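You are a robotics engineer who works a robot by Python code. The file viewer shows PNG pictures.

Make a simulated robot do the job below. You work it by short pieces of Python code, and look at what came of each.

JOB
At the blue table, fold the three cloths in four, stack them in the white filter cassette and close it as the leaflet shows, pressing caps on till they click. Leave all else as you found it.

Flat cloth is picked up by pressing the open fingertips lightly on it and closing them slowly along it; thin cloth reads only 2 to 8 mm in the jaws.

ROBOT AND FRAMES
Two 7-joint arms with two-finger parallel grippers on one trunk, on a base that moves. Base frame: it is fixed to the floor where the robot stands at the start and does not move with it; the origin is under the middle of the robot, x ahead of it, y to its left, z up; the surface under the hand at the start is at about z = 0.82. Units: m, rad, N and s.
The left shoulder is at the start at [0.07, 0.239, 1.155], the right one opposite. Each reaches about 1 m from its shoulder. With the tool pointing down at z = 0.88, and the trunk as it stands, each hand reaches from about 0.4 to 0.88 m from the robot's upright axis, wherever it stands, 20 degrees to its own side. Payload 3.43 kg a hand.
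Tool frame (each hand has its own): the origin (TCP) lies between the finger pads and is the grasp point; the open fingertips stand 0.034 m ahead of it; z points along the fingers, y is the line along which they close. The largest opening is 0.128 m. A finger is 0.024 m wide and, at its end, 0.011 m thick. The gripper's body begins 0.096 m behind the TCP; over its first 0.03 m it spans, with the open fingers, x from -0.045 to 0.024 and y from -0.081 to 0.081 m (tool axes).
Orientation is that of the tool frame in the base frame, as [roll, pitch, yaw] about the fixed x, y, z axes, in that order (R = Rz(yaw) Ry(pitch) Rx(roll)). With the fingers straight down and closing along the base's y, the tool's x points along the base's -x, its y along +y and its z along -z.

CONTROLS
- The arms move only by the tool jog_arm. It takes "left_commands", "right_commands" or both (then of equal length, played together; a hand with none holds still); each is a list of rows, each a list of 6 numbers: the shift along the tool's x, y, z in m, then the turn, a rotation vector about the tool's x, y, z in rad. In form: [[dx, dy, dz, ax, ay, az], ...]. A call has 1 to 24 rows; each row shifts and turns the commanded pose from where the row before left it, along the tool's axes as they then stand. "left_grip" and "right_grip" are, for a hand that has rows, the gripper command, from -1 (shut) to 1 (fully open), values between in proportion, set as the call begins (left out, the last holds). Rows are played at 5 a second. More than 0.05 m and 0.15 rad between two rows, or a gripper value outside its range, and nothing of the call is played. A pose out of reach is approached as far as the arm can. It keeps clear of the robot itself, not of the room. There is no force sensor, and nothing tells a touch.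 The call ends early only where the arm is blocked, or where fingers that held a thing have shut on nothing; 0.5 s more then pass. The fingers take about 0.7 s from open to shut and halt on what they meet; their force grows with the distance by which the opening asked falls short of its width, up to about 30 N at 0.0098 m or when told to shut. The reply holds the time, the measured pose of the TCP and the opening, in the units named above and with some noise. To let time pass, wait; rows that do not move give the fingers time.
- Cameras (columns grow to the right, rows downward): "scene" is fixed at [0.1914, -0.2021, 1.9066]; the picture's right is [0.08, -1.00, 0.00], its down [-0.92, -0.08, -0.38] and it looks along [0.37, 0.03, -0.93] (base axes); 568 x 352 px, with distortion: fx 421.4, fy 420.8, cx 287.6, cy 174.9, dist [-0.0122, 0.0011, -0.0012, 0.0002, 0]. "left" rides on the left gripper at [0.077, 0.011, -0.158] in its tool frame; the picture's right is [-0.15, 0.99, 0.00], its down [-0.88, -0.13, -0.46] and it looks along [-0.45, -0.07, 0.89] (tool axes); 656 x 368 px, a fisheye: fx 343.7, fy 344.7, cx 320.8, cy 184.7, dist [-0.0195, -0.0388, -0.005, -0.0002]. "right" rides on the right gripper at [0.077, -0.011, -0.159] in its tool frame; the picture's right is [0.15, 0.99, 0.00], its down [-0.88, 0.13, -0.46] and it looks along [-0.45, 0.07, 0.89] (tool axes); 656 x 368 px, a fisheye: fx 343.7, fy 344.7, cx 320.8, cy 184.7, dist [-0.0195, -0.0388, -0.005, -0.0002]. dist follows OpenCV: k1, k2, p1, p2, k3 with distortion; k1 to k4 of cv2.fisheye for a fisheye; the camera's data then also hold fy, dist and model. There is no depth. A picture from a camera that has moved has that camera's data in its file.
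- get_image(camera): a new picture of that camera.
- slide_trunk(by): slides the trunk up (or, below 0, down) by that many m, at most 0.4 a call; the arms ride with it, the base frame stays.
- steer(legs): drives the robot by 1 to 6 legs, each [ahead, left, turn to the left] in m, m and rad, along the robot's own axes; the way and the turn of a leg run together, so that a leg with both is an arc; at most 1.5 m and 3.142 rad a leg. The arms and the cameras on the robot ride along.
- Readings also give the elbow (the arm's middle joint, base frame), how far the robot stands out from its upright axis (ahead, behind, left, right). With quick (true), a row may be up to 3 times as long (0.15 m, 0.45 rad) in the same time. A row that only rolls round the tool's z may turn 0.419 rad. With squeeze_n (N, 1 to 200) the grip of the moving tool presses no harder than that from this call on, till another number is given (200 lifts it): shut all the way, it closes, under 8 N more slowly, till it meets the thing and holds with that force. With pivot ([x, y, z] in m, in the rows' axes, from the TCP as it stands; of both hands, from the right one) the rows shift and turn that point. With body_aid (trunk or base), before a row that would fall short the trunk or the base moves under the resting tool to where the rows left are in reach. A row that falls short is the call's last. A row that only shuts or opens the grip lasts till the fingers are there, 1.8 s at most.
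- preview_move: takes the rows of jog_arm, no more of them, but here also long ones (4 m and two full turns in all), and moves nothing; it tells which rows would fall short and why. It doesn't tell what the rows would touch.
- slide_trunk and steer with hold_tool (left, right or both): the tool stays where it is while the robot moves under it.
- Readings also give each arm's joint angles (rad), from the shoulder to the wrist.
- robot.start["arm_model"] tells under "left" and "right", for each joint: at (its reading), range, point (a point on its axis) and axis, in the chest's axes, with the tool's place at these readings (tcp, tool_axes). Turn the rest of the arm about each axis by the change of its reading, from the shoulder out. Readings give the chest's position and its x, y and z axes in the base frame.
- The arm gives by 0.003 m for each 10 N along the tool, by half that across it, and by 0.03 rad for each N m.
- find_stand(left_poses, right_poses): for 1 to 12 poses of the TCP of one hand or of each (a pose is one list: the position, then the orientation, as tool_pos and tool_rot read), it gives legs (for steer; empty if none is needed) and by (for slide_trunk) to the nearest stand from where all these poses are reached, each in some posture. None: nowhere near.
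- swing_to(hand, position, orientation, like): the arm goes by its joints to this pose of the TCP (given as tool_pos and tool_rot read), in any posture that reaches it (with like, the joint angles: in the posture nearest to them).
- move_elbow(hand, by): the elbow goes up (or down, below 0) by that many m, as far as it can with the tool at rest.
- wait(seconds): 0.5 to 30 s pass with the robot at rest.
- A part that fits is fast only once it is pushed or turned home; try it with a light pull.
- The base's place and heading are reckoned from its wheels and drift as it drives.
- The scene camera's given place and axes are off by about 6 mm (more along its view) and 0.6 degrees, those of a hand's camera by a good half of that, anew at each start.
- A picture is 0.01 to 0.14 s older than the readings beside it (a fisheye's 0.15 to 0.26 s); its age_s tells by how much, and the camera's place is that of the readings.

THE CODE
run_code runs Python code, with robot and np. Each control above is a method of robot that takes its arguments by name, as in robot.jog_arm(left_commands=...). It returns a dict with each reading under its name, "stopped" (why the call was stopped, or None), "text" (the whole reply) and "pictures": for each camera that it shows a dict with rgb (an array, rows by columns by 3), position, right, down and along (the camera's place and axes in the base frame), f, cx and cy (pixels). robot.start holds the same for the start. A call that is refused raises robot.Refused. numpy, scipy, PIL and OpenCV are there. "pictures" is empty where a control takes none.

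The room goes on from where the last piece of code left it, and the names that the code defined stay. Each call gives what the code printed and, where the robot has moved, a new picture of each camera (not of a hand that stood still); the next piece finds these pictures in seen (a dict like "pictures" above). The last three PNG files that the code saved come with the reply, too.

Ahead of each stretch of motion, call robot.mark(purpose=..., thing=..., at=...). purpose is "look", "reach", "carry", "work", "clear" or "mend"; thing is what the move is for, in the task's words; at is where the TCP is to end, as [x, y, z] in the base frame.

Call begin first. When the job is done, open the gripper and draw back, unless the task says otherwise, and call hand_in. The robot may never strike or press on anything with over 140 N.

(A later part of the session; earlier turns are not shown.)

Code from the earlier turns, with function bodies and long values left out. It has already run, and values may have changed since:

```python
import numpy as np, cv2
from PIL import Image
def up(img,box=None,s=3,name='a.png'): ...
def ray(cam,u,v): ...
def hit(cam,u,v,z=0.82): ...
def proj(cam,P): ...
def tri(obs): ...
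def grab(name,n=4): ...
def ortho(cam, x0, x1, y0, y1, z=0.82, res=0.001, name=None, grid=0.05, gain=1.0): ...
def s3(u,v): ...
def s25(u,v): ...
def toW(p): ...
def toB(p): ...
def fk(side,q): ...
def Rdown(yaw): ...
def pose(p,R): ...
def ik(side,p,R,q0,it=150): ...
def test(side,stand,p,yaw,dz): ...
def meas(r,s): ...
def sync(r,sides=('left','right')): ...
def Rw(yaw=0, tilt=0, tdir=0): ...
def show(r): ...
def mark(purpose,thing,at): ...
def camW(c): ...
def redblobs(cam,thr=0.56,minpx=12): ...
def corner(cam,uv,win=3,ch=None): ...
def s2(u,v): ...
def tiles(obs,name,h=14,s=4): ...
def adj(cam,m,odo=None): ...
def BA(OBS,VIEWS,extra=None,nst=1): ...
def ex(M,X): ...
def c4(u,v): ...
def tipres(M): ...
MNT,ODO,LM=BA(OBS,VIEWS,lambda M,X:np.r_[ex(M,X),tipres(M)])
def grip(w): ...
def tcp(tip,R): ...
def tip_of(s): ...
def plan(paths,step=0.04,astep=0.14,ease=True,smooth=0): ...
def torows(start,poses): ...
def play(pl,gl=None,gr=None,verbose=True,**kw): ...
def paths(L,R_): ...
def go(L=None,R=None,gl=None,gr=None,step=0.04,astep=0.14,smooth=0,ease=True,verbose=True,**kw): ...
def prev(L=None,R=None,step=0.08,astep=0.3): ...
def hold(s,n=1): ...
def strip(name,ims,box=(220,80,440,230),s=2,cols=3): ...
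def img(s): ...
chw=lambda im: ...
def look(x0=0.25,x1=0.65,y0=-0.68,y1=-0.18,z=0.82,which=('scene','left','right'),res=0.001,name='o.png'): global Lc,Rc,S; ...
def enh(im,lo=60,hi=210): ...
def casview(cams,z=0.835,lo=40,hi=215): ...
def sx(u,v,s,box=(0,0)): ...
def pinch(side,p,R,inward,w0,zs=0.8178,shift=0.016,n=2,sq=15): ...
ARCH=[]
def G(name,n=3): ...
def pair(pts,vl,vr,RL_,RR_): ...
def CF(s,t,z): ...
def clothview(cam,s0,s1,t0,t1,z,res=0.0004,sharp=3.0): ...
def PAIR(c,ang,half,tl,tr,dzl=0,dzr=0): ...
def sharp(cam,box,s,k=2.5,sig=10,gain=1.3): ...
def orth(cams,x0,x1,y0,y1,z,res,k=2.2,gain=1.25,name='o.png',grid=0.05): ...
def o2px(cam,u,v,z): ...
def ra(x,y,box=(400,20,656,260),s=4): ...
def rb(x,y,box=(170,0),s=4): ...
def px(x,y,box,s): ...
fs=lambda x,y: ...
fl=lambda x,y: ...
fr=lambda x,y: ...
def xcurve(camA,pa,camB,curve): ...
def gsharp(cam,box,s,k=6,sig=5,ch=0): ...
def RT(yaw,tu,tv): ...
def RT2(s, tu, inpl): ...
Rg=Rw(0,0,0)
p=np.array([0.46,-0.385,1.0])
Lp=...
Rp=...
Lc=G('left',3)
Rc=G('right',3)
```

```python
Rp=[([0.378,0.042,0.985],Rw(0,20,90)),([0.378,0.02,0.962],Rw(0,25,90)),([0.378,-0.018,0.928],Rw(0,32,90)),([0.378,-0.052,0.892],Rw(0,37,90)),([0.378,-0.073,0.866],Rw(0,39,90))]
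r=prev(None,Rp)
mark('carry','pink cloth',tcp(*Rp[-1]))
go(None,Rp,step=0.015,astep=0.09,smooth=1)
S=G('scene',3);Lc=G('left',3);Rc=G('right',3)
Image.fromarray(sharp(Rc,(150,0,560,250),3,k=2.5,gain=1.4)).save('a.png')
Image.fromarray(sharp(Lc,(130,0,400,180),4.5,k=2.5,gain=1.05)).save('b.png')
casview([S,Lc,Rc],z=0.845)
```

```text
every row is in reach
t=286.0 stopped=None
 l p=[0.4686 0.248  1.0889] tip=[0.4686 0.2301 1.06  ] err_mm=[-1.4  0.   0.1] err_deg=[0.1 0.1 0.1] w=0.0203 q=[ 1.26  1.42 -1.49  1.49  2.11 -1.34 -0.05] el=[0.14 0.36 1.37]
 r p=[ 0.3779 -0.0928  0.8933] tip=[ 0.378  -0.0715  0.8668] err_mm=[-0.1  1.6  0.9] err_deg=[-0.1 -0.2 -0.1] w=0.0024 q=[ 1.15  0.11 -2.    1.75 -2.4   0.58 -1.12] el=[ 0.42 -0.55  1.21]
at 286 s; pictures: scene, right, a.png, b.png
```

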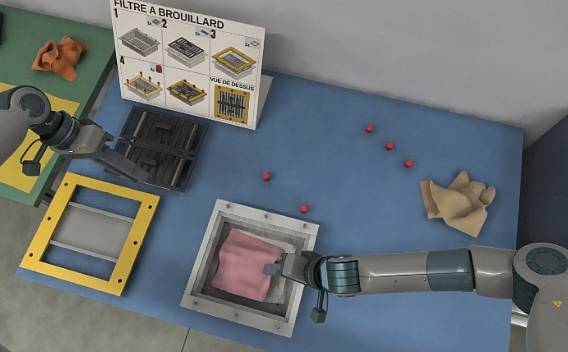

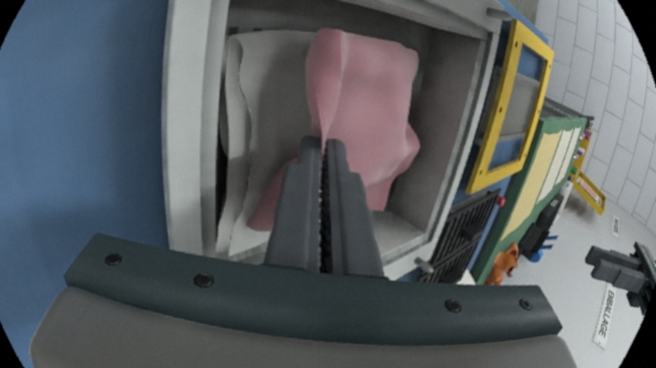

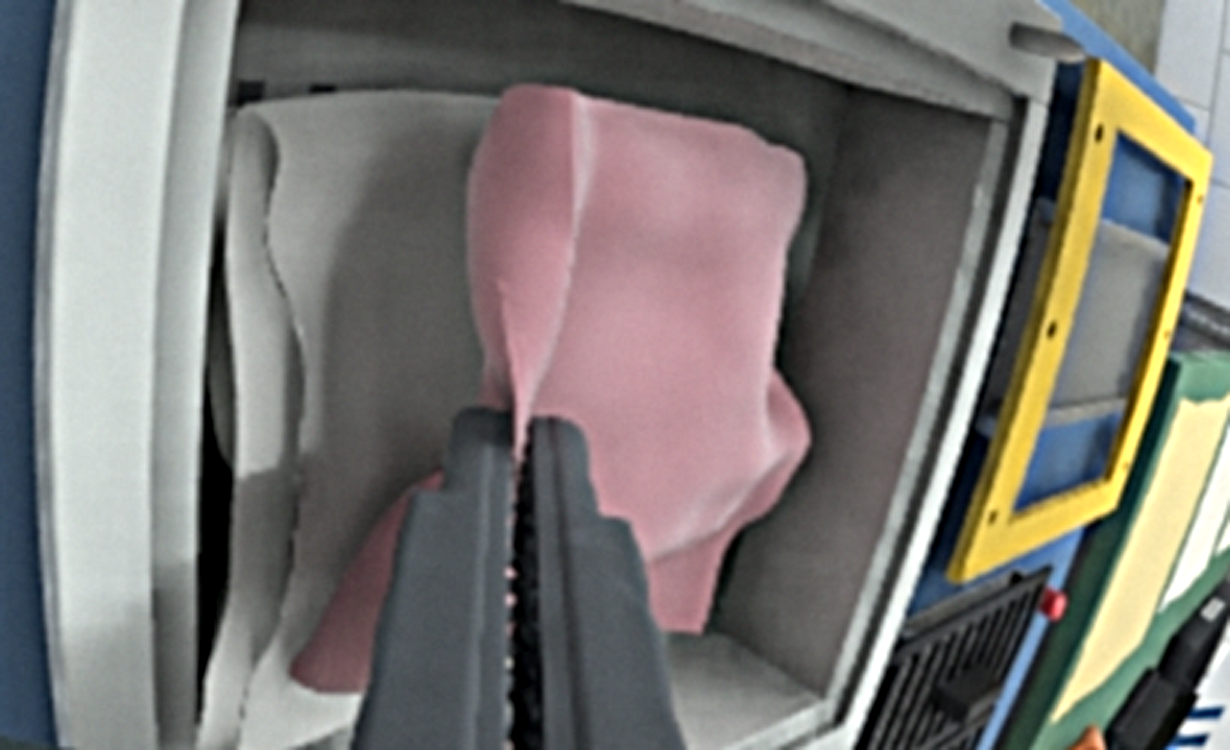

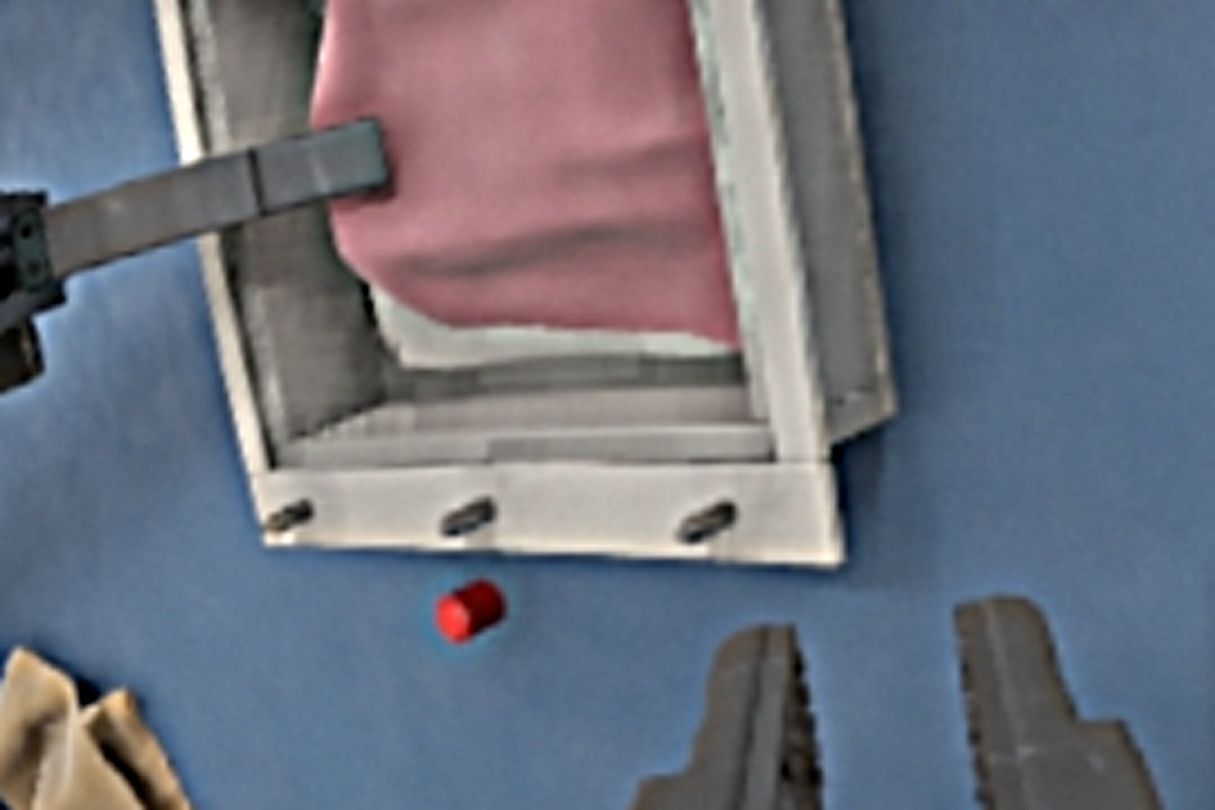

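```python
casview([S,Rc],z=0.848)
Image.fromarray(sharp(S,(190,200,330,330),7,k=2.5,gain=1.0)).save('a.png')
```

```text
at 286 s; pictures: o.png, a.png
```

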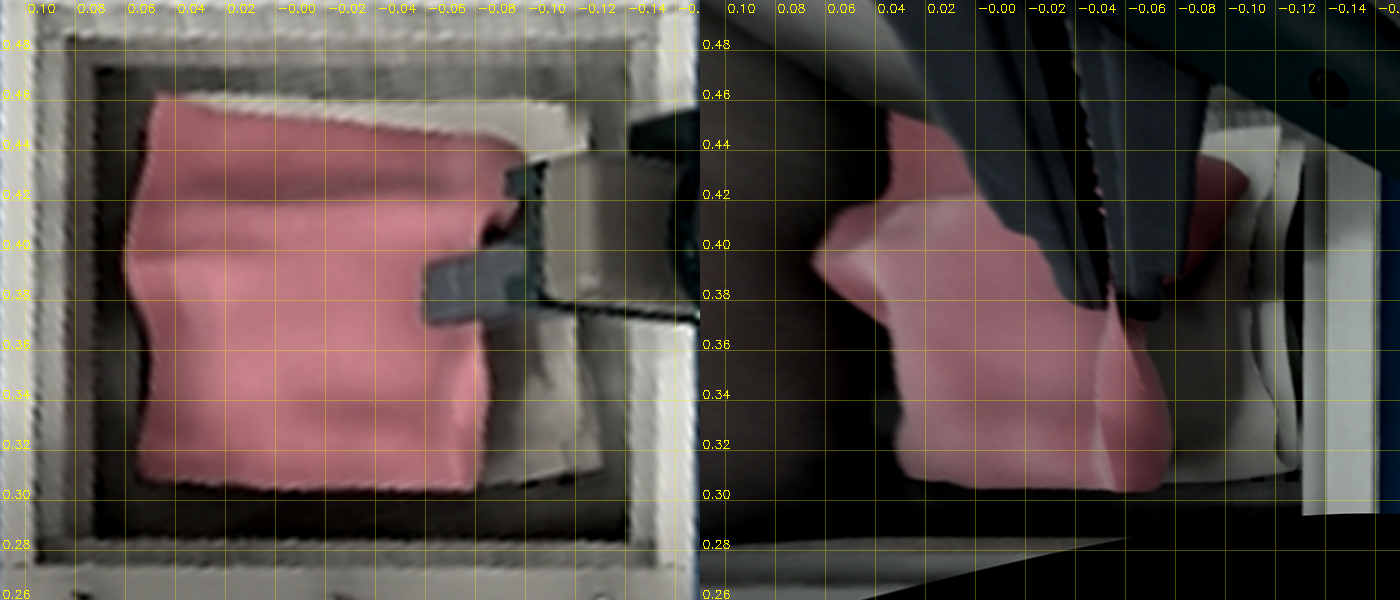

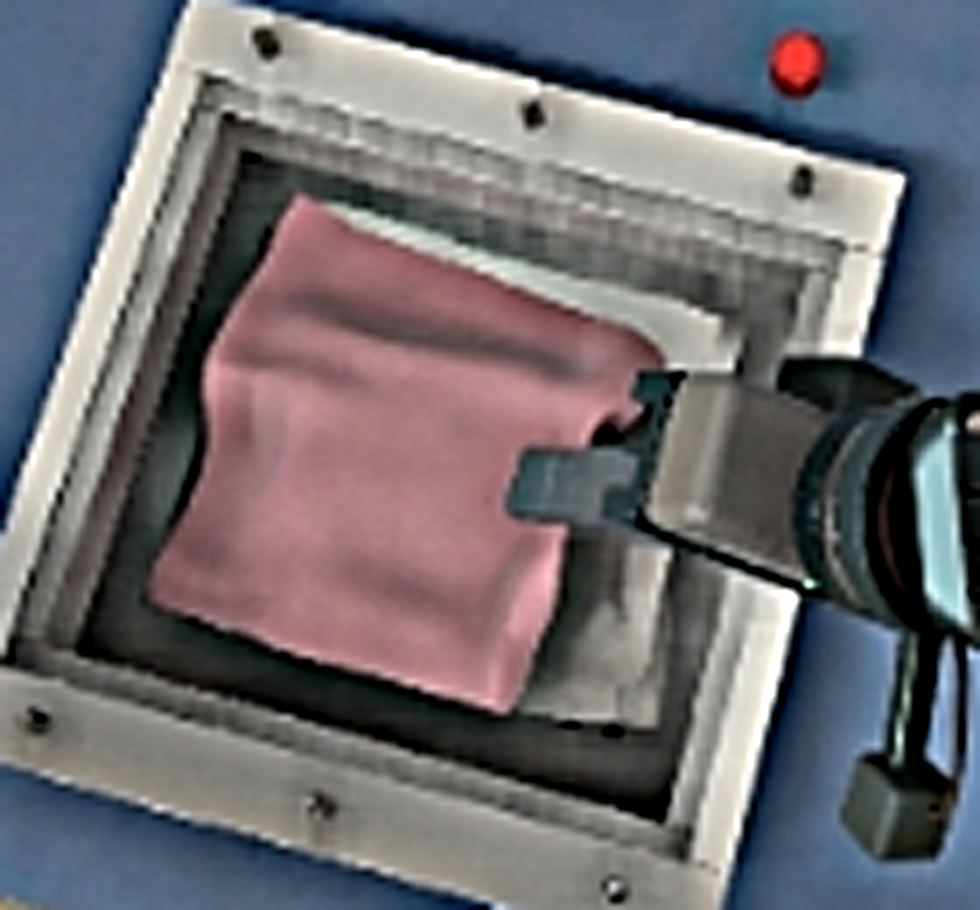

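```python
Rr=Rw(0,37,90); t=np.array([0.378,-0.079,0.864]); ax=-Rr[:,2]
mark('carry','pink cloth',tcp(t,Rr))
go(None,[(t,Rr)],verbose=False)
mark('clear','pink cloth',tcp([0.40,-0.14,0.97],Rr))
play({'right':hold('right',1)},None,0.018,verbose=False)
go(None,[(t+ax*0.02+[0,-0.003,-0.002],Rr),(t+ax*0.045,Rr),([0.39,-0.14,0.96],Rw(0,28,90))],step=[0.01,0.02,0.035],smooth=1)
S=G('scene',4);Rc=G('right',3)
casview([S,Rc],z=0.848)
Image.fromarray(sharp(Rc,(200,0,560,250),3,k=2.5,gain=1.4)).save('a.png')
```

```text
t=289.2 stopped=None
 l p=[0.4686 0.2478 1.0889] tip=[0.4686 0.2299 1.06  ] err_mm=[-1.4 -0.2  0.1] err_deg=[0.1 0.1 0.1] w=0.0203 q=[ 1.26  1.42 -1.49  1.49  2.11 -1.34 -0.05] el=[0.14 0.36 1.37]
 r p=[ 0.3895 -0.1546  0.9919] tip=[ 0.3896 -0.1385  0.962 ] err_mm=[-0.5  1.3  1.9] err_deg=[ 0.3 -0.3  0.1] w=0.0185 q=[ 1.44  0.16 -2.01  1.99 -2.13  0.76 -1.09] el=[ 0.46 -0.57  1.33]
at 289 s; pictures: scene, right, o.png, a.png
```

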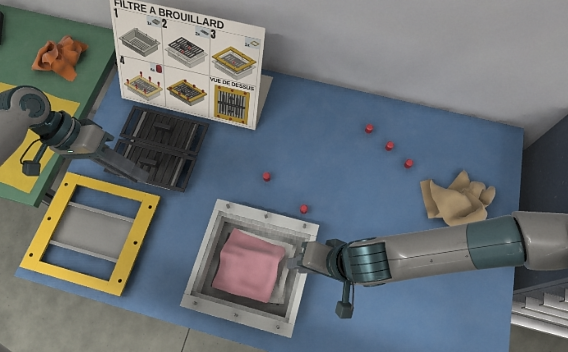

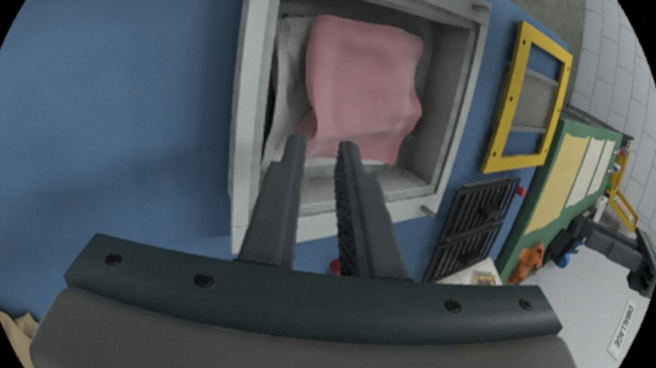

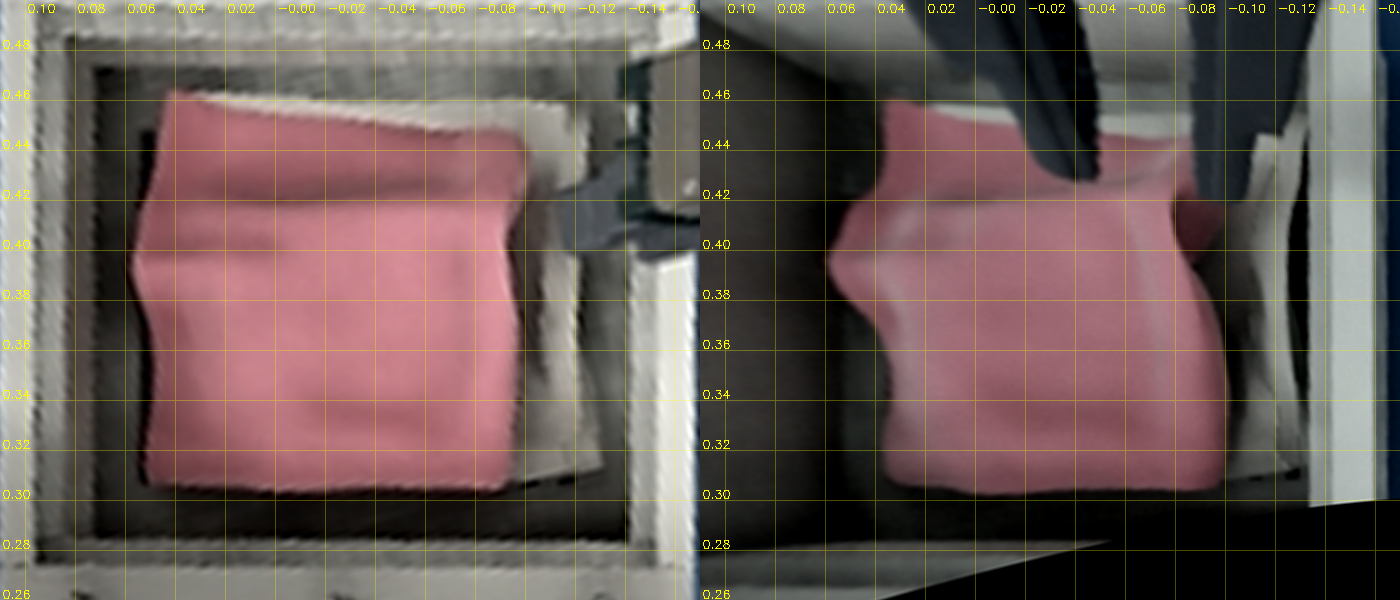

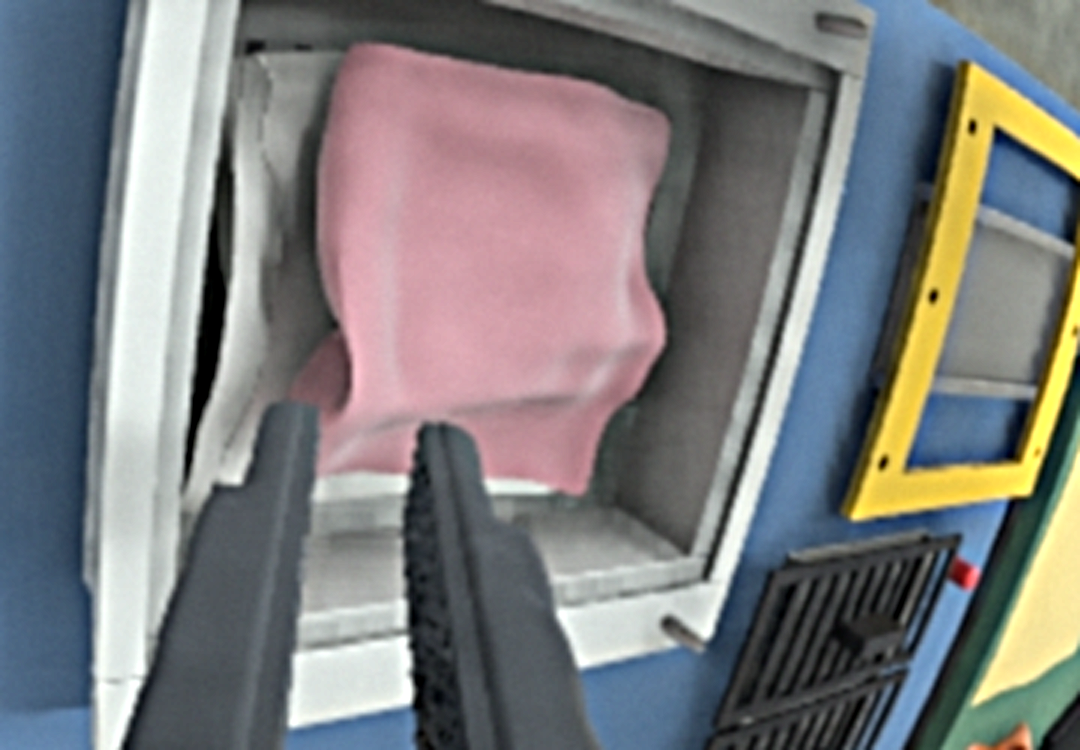

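```python
cands=[]
for i,(name,raw,ck) in enumerate(ARCH):
    if name=='scene': continue
    c=adj(raw,MNT[name[0].upper()])
    P=np.array([[0.61,-0.41,0.83],[0.61,-0.62,0.83],[0.79,-0.41,0.83],[0.79,-0.62,0.83],[0.7,-0.52,0.85]])
    uv=proj(c,P)
    ok=(uv[:,0]>0)&(uv[:,0]<656)&(uv[:,1]>0)&(uv[:,1]<330)
    if ok.sum()>=4 and ck>200: cands.append((i,name,round(ck,1),round(float(np.linalg.norm(c['position']-P[-1])),3),np.round(c['position'],2),np.round(uv[-1])))
for c in cands: print(c)
```

```text
(57, 'left', 201.1, 0.717, array([ 0.41, -0.27,  1.46]), array([285., 172.]))
(58, 'right', 201.1, 0.52, array([ 0.31, -0.7 ,  1.15]), array([245., 249.]))
(61, 'left', 201.1, 0.717, array([ 0.41, -0.27,  1.46]), array([285., 172.]))
(62, 'right', 201.1, 0.52, array([ 0.31, -0.7 ,  1.15]), array([245., 249.]))
(63, 'right', 201.1, 0.52, array([ 0.31, -0.7 ,  1.15]), array([245., 249.]))
(64, 'left', 201.1, 0.717, array([ 0.41, -0.27,  1.46]), array([285., 172.]))
(67, 'left', 204.0, 0.717, array([ 0.41, -0.27,  1.46]), array([285., 172.]))
(68, 'right', 204.0, 0.52, array([ 0.31, -0.7 ,  1.15]), array([245., 249.]))
(70, 'left', 210.5, 0.717, array([ 0.41, -0.27,  1.46]), array([285., 172.]))
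(73, 'left', 210.5, 0.717, array([ 0.41, -0.27,  1.46]), array([285., 172.]))
(75, 'left', 218.0, 0.726, array([ 0.41, -0.2 ,  1.43]), array([321., 167.]))
(78, 'left', 218.0, 0.726, array([ 0.41, -0.2 ,  1.43]), array([321., 167.]))
(81, 'left', 222.9, 0.726, array([ 0.4 , -0.14,  1.39]), array([339., 167.]))
(83, 'left', 222.9, 0.726, array([ 0.4 , -0.14,  1.39]), array([339., 167.]))
(86, 'right', 227.8, 0.448, array([ 0.34, -0.59,  1.1 ]), array([606., 235.]))
(89, 'right', 227.8, 0.448, array([ 0.34, -0.59,  1.1 ]), array([606., 235.]))
(92, 'right', 236.2, 0.441, array([ 0.35, -0.48,  1.11]), array([605., 194.]))
(95, 'right', 236.2, 0.441, array([ 0.35, -0.48,  1.11]), array([605., 194.]))
(100, 'left', 246.7, 0.678, array([ 0.42, -0.25,  1.4 ]), array([220., 153.]))
(101, 'right', 246.7, 0.619, array([ 0.43, -0.51,  1.41]), array([358., 198.]))
(103, 'left', 246.7, 0.678, array([ 0.42, -0.25,  1.4 ]), array([220., 153.]))
(104, 'right', 246.7, 0.619, array([ 0.43, -0.51,  1.41]), array([358., 198.]))
(105, 'left', 246.7, 0.678, array([ 0.42, -0.25,  1.4 ]), array([220., 153.]))
(108, 'left', 250.4, 0.624, array([ 0.49, -0.27,  1.38]), array([198.,  62.]))
(109, 'right', 250.4, 0.572, array([ 0.49, -0.52,  1.38]), array([384., 178.]))
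(111, 'left', 255.2, 0.535, array([ 0.33, -0.29,  1.16]), array([43., 97.]))
(112, 'right', 255.2, 0.477, array([ 0.33, -0.51,  1.15]), array([552., 240.]))
(120, 'left', 266.6, 0.646, array([ 0.41, -0.07,  1.22]), array([129., 203.]))
(121, 'right', 266.6, 0.413, array([ 0.42, -0.46,  1.15]), array([243., 287.]))
(123, 'left', 271.0, 0.646, array([ 0.41, -0.07,  1.22]), array([129., 203.]))
(126, 'left', 275.1, 0.646, array([ 0.41, -0.07,  1.22]), array([129., 203.]))
(127, 'right', 275.1, 0.387, array([ 0.41, -0.41,  1.08]), array([183., 312.]))
(129, 'left', 277.6, 0.646, array([ 0.41, -0.07,  1.22]), array([129., 203.]))
(130, 'right', 277.6, 0.482, array([ 0.38, -0.39,  1.19]), array([195., 264.]))
(132, 'left', 282.4, 0.985, array([0.39, 0.34, 1.22]), array([146., 180.]))
(135, 'left', 286.0, 0.985, array([0.39, 0.34, 1.22]), array([146., 180.]))
at 289 s; pictures: none, as the robot has not moved
```

```python
def AC(i): n,raw,ck=ARCH[i]; return adj(raw,MNT[n[0].upper()])
print([(i,ARCH[i][0],round(ARCH[i][2],1)) for i in range(112,122)])
def tanview(i,s=5,half=62):
    c=AC(i); uv=proj(c,np.array([0.69,-0.52,0.84])); x,y=int(uv[0]),int(uv[1])
    x0=min(max(x-half,0),656-2*half);y0=min(max(y-half,0),368-2*half)
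    return sharp(c,(x0,y0,x0+2*half,y0+2*half),s,k=2.2,gain=1.5 if ARCH[i][0]=='right' else 1.2),(x0,y0)
T=[tanview(i) for i in (95,108,109,112)]
print([t[1] for t in T])
Image.fromarray(np.vstack([np.hstack([T[0][0],T[1][0]]),np.hstack([T[2][0],T[3][0]])])).save('a.png')
Image.fromarray(np.hstack([sharp(AC(115),(400,80,656,350),3,k=2,gain=1.6),sharp(AC(118),(430,10,656,280),3,k=2,gain=1.6)])).save('b.png')
orth([G('scene',8),AC(108),AC(109)],0.58,0.82,-0.65,-0.38,0.828,0.0005,grid=0.02)
```

```text
[(112, 'right', 255.2), (113, 'scene', 258.4), (114, 'left', 258.4), (115, 'right', 258.4), (116, 'scene', 260.4), (117, 'left', 260.4), (118, 'right', 260.4), (119, 'scene', 266.6), (120, 'left', 266.6), (121, 'right', 266.6)]
[(532, 128), (142, 0), (315, 111), (481, 172)]
at 289 s; pictures: a.png, b.png, o.png
```

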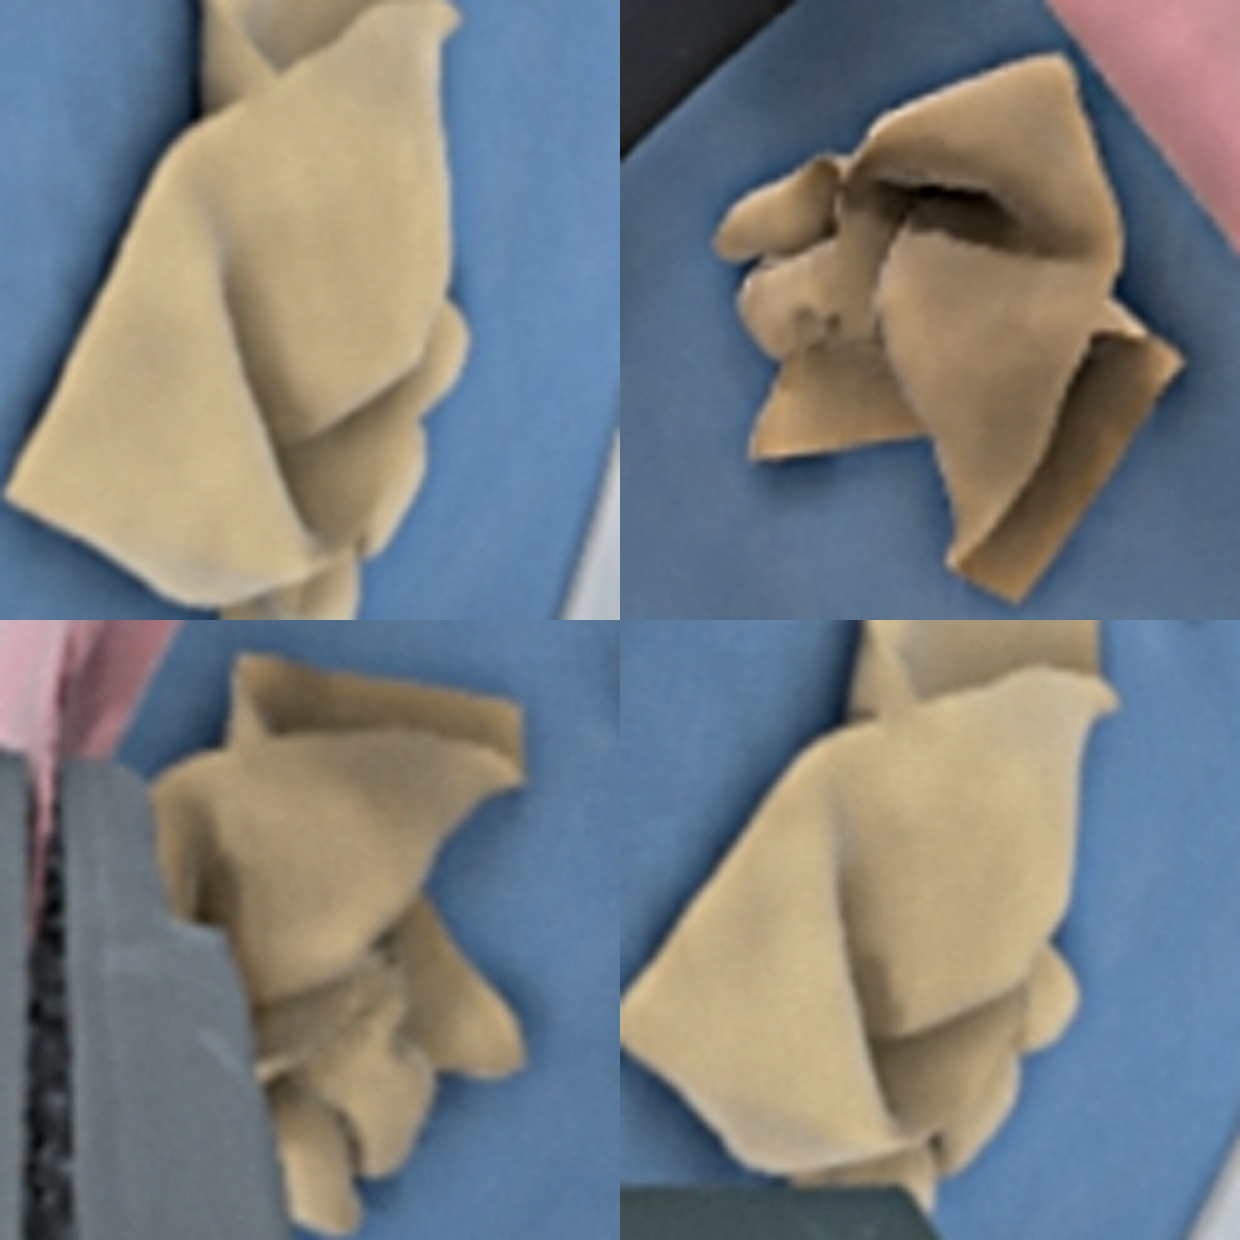

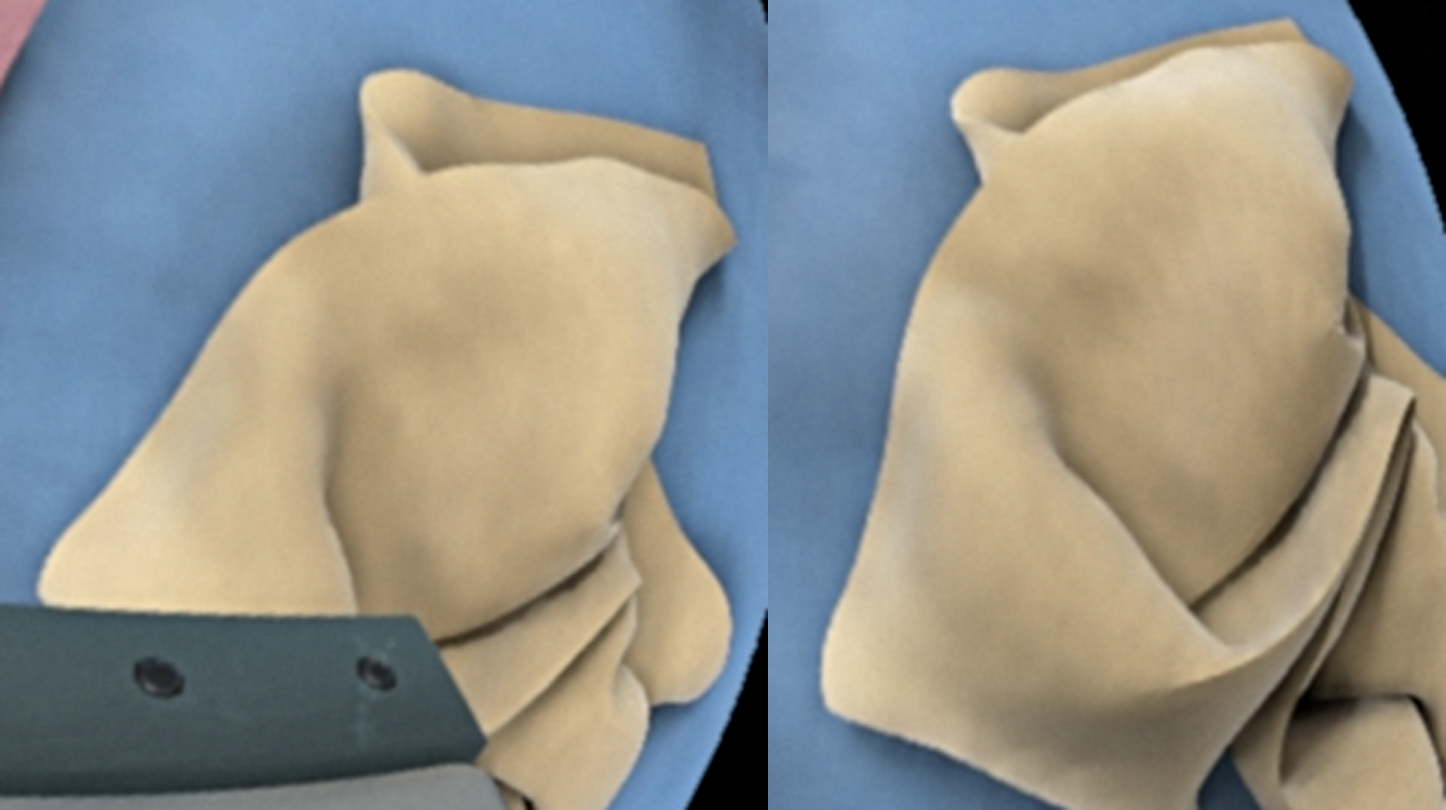

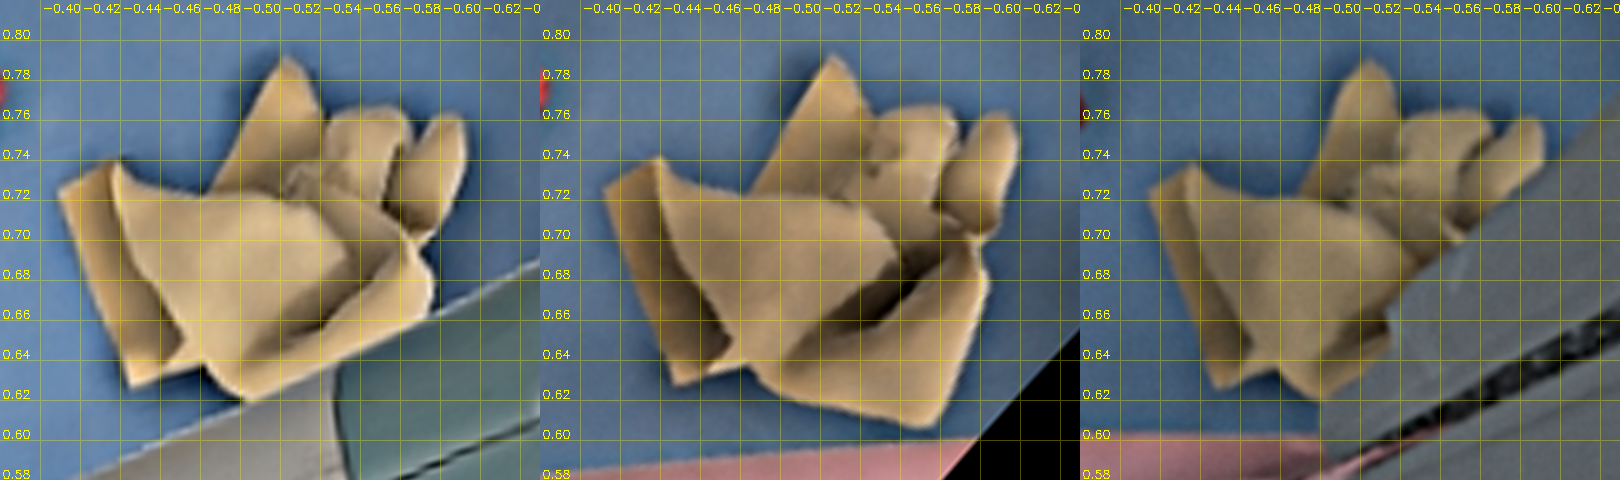

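```python
v95=lambda x,y:(AC(95),*px(x,y,(532,128),5)); v108=lambda x,y:(AC(108),*px(x-620,y,(142,0),5)); v109=lambda x,y:(AC(109),*px(x,y-620,(315,111),5)); v112=lambda x,y:(AC(112),*px(x-620,y-620,(481,172),5))
v115=lambda x,y:(AC(115),*px(x,y,(400,80),3)); v118=lambda x,y:(AC(118),*px(x-768,y,(430,10),3))
print('B',tri([v95(460,18),v108(950,565),v109(523,780),v112(1117,703),v115(736,241),v118(1353,80)]))
print('A',tri([v108(1018,602),v109(520,705),v115(705,143),v118(1290,18)]))
print('bend',tri([v108(1183,362),v109(243,655),v115(400,68),v118(985,68)]))
cv109=[(523,780),(480,752),(440,736),(390,728),(330,736),(270,738),(225,748)]
for pa in [(960,566),(985,540),(1010,505),(1035,465),(1058,415),(1075,370),(1092,333)]:
    print(xcurve(v108,pa,v115,[(736,241),(715,200),(680,180),(640,168),(595,157),(540,166),(480,165),(420,176),(360,205)]),xcurve(v108,pa,v109,cv109))
for pa in [(945,540),(940,480),(925,435),(895,380)]:
    print('e2',xcurve(v108,pa,v109,[(523,780),(490,798),(460,820),(440,845),(420,890),(380,935)]),xcurve(v108,pa,v115,[(736,241),(700,275),(680,325),(668,400),(650,460),(615,520)]))
```

```text
B (array([ 0.73775543, -0.43680879,  0.83199864]), [0.0014, 0.0011, 0.0012, 0.0011, 0.002, 0.0028])
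A (array([ 0.72803389, -0.41270587,  0.8186574 ]), [0.0013, 0.0009, 0.0023, 0.0018])
bend (array([ 0.63106938, -0.44608805,  0.82831057]), [0.0033, 0.004, 0.0019, 0.0058])
(array([ 0.736, -0.435,  0.831]), [0.0001, 0.0001]) (array([ 0.738, -0.436,  0.827]), [0.0, 0.0])
(array([ 0.719, -0.434,  0.839]), [0.0, 0.0]) (array([ 0.722, -0.436,  0.833]), [0.0001, 0.0001])
(array([ 0.704, -0.438,  0.842]), [0.0001, 0.0001]) (array([ 0.704, -0.439,  0.84 ]), [0.0, 0.0])
(array([ 0.687, -0.444,  0.844]), [0.0, 0.0]) (array([ 0.687, -0.444,  0.845]), [0.0001, 0.0001])
(array([ 0.67 , -0.453,  0.846]), [0.0001, 0.0001]) (array([ 0.67 , -0.453,  0.846]), [0.0001, 0.0001])
(array([ 0.656, -0.461,  0.849]), [0.0001, 0.0001]) (array([ 0.656, -0.462,  0.848]), [0.0001, 0.0001])
(array([ 0.644, -0.469,  0.849]), [0.0001, 0.0001]) (array([ 0.644, -0.469,  0.849]), [0.0001, 0.0001])
e2 (array([ 0.728, -0.44 ,  0.85 ]), [0.0, 0.0]) (array([ 0.729, -0.442,  0.844]), [0.0011, 0.0011])
e2 (array([ 0.714, -0.456,  0.86 ]), [0.0, 0.0]) (array([ 0.713, -0.455,  0.863]), [0.0, 0.0])
e2 (array([ 0.702, -0.465,  0.881]), [0.0, 0.0]) (array([ 0.7  , -0.463,  0.884]), [0.0, 0.0])
e2 (array([ 0.684, -0.47 ,  0.923]), [0.0, 0.0]) (array([ 0.712, -0.498,  0.854]), [0.001, 0.001])
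at 289 s; pictures: none, as the robot has not moved
```

```python
Rg=Rw(38,8,38); cB=np.array([0.729,-0.444,0.8275])
Rp=[([0.50,-0.27,0.985],Rw(12,16,80)),([0.66,-0.43,0.95],Rw(34,9,45)),(cB-Rg[:,2]*0.065,Rg)]
r=prev(None,Rp+[(cB,Rg)])
if 'short' not in r['text']:
    mark('reach','tan cloth corner',tcp(cB,Rg))
    go(None,Rp,None,0.05,step=0.04,smooth=1)
    S=G('scene',3);Rc=G('right',4)
    im=sharp(Rc,(190,20,470,270),4,k=2.2,gain=1.5)
    for P,col in (([0.7378,-0.4368,0.831],(255,0,0)),([0.728,-0.4127,0.819],(0,255,0))):
        q=(proj(Rc,np.array(P))-[190,20]+.5)*4; cv2.circle(im,(int(q[0]),int(q[1])),4,col,1)
    Image.fromarray(im).save('a.png')
```

```text
right hand would fall short: row 7 (row 7: joint 7 at its end (1 is at the shoulder); short by 0.069 m and 0.0 rad; another posture of the arm reaches the last pose; with body_aid the robot looks for a place from which the rows are in reach)
at 289 s; pictures: scene
```

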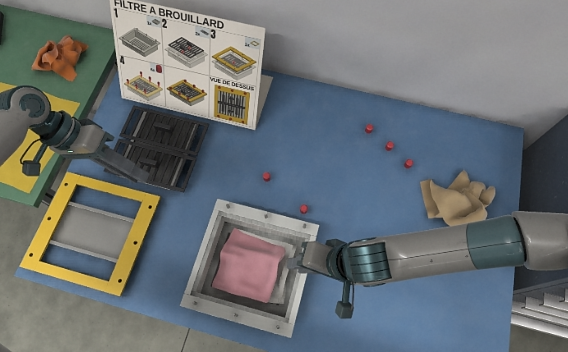

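```python
for yaw,tilt,td in ((25,14,35),(30,18,38),(20,14,30),(-142,8,38),(-142,4,38)):
    Rg=Rw(yaw,tilt,td)
    Rp=[([0.50,-0.27,0.985],Rw(yaw*0.3,16,80)),([0.66,-0.43,0.95],Rw(yaw*0.85,tilt,45)),(cB-Rg[:,2]*0.065,Rg)]
    print(yaw,tilt,td,end=' '); r=prev(None,Rp+[(cB,Rg)])
```

```text
25 14 35 every row is in reach
30 18 38 every row is in reach
20 14 30 every row is in reach
-142 8 38 every row is in reach
-142 4 38 every row is in reach
at 289 s; pictures: scene
```

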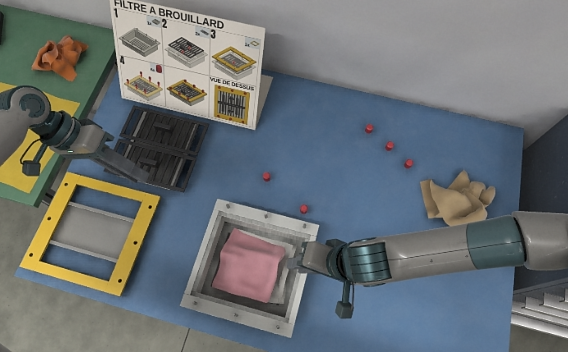

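```python
Rg=Rw(28,15,33); cB=np.array([0.7295,-0.4435,0.8285])
Rp=[([0.50,-0.27,0.985],Rw(9,18,75)),([0.66,-0.43,0.95],Rw(24,15,42)),(cB-Rg[:,2]*0.065,Rg)]
r=prev(None,Rp+[(cB,Rg)])
if 'short' not in r['text']:
    mark('reach','tan cloth corner',tcp(cB,Rg))
    go(None,Rp,None,0.05,step=0.04,smooth=1)
    S=G('scene',3);Rc=G('right',4)
    im=sharp(Rc,(190,20,470,270),4,k=2.2,gain=1.5)
    for P,col in (([0.7378,-0.4368,0.831],(255,0,0)),([0.728,-0.4127,0.819],(0,255,0))):
        q=(proj(Rc,np.array(P))-[190,20]+.5)*4; cv2.circle(im,(int(q[0]),int(q[1])),4,col,1)
    for sy in (-1,1):
        q=np.array([(proj(Rc,cB+Rg[:,1]*sy*y+Rg[:,0]*x)-[190,20]+.5)*4 for x,y in ((-.012,.025),(.012,.025),(.012,.036),(-.012,.036))]).astype(np.int32); cv2.polylines(im,[q],True,(255,255,0),1)
    Image.fromarray(im).save('a.png')
```

```text
every row is in reach
t=292.7 stopped=None
 l p=[0.4684 0.2482 1.089 ] tip=[0.4684 0.2302 1.0601] err_mm=[-1.6  0.2  0.2] err_deg=[0.1 0.1 0.1] w=0.0203 q=[ 1.31  1.42 -1.55  1.49  2.12 -1.33 -0.06] el=[0.14 0.36 1.37]
 r p=[ 0.7072 -0.4561  0.9258] tip=[ 0.7147 -0.4513  0.893 ] err_mm=[-0.8  1.3  1.7] err_deg=[-0.  -0.1 -0.2] w=0.0504 q=[ 1.49  0.4  -2.16  1.26 -1.55  0.7  -2.72] el=[ 0.44 -0.68  1.35]
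at 293 s; pictures: scene, right, a.png
```

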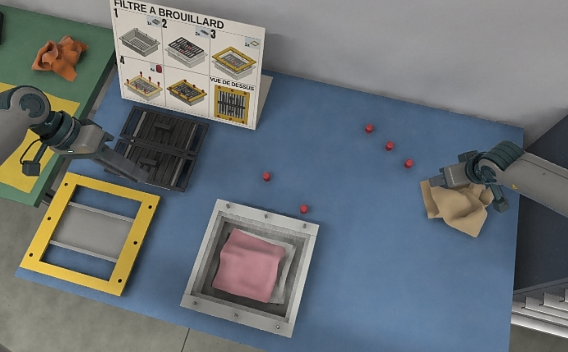

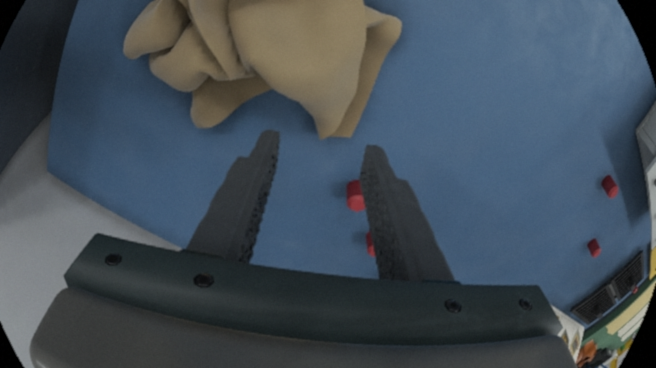

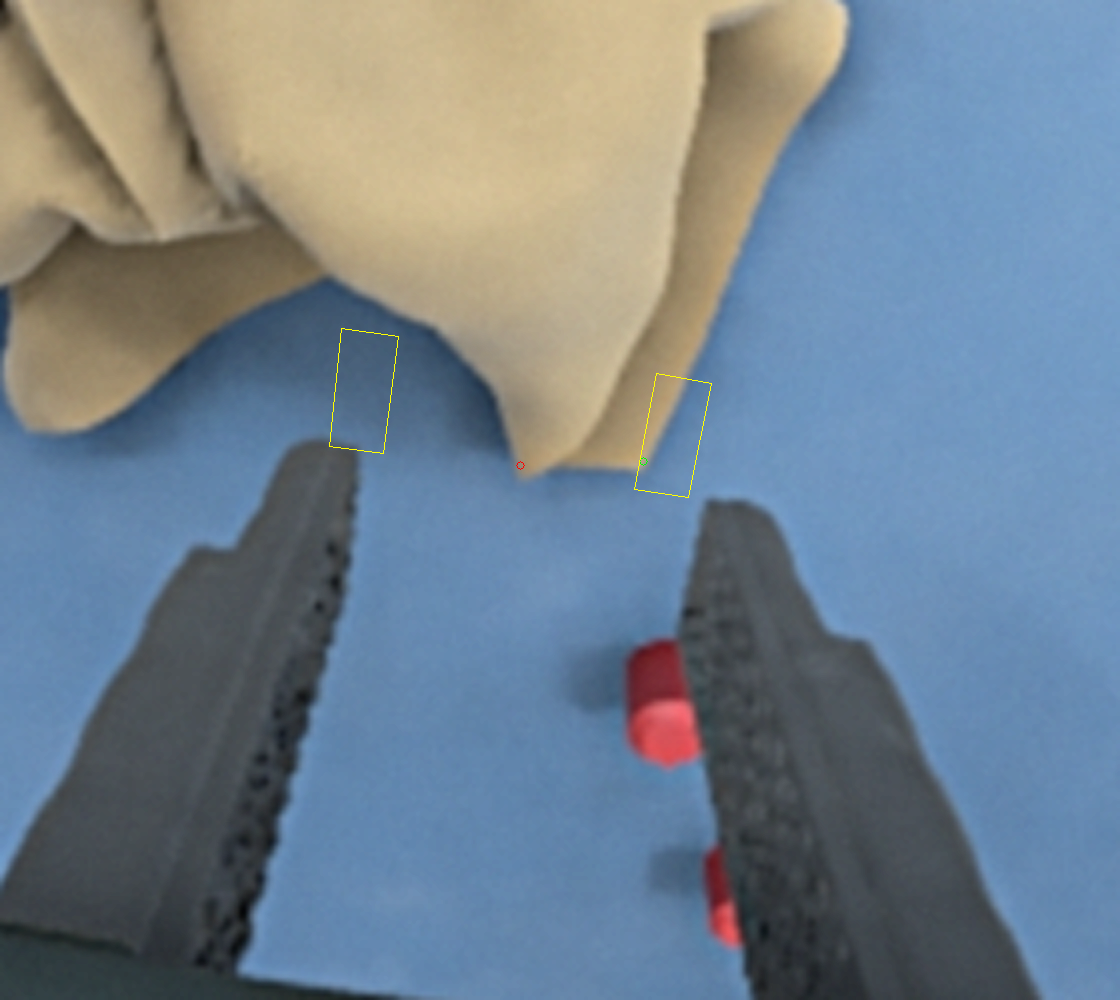

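```python
cB=np.array([0.7305,-0.4425,0.8285])
go(None,[(cB-Rg[:,2]*0.02,Rg),(cB,Rg)],None,0.048,step=[0.025,0.01])
ims=[img('right')]
play({'right':hold('right',1)},None,0.022,squeeze_n=15,verbose=False); ims.append(img('right'))
play({'right':hold('right',1)},None,0.0,squeeze_n=15); ims.append(img('right'))
p=np.array([0.705,-0.462,0.885]); Rg2=Rw(15,15,25)
mark('carry','tan cloth',tcp(p,Rg2))
go(None,[([0.728,-0.446,0.85],Rg),(p,Rg2)],step=0.015,smooth=1); ims.append(img('right'))
Image.fromarray(np.hstack([i[0:200,220:430] for i in ims])).resize((1680,400)).save('a.png')
S=G('scene',4);Rc=G('right',3)
Image.fromarray(sharp(S,(390,140,520,260),8,k=2.5,gain=1.1)).save('b.png')
```

```text
t=294.0 stopped=None
 l p=[0.4687 0.2482 1.0888] tip=[0.4687 0.2302 1.0599] err_mm=[-1.3  0.1 -0. ] err_deg=[0.1 0.1 0.1] w=0.0203 q=[ 1.31  1.42 -1.55  1.49  2.12 -1.33 -0.06] el=[0.14 0.36 1.37]
 r p=[ 0.7235 -0.4459  0.8636] tip=[ 0.7309 -0.4412  0.8308] err_mm=[0.4 1.4 2.3] err_deg=[-0.1  0.  -0.2] w=0.0476 q=[ 1.35  0.31 -2.11  1.03 -1.5   0.68 -2.85] el=[ 0.44 -0.64  1.29]
t=300.6 stopped=None
 l p=[0.4686 0.248  1.0888] tip=[0.4686 0.23   1.06  ] err_mm=[-1.4  0.  -0. ] err_deg=[-0.   0.1  0.1] w=0.0203 q=[ 1.31  1.42 -1.55  1.49  2.12 -1.33 -0.06] el=[0.14 0.36 1.37]
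 r p=[ 0.723  -0.4455  0.8635] tip=[ 0.7304 -0.4409  0.8306] err_mm=[-0.1  1.8  2.2] err_deg=[-0.3  0.  -0.1] w=0.0084 q=[ 1.35  0.31 -2.12  1.03 -1.5   0.68 -2.85] el=[ 0.44 -0.64  1.29]
t=302.6 stopped=None
 l p=[0.4687 0.2481 1.0887] tip=[0.4687 0.23   1.0599] err_mm=[-1.3  0.  -0.1] err_deg=[-0.   0.1  0.1] w=0.0203 q=[ 1.31  1.42 -1.55  1.49  2.12 -1.33 -0.06] el=[0.14 0.36 1.37]
 r p=[ 0.697  -0.4645  0.9201] tip=[ 0.7049 -0.4609  0.8873] err_mm=[-0.1  1.2  2.3] err_deg=[-0.1  0.  -0.1] w=0.0021 q=[ 1.48  0.42 -2.14  1.31 -1.66  0.73 -2.4 ] el=[ 0.44 -0.69  1.34]
at 303 s; pictures: scene, right, a.png, b.png
```

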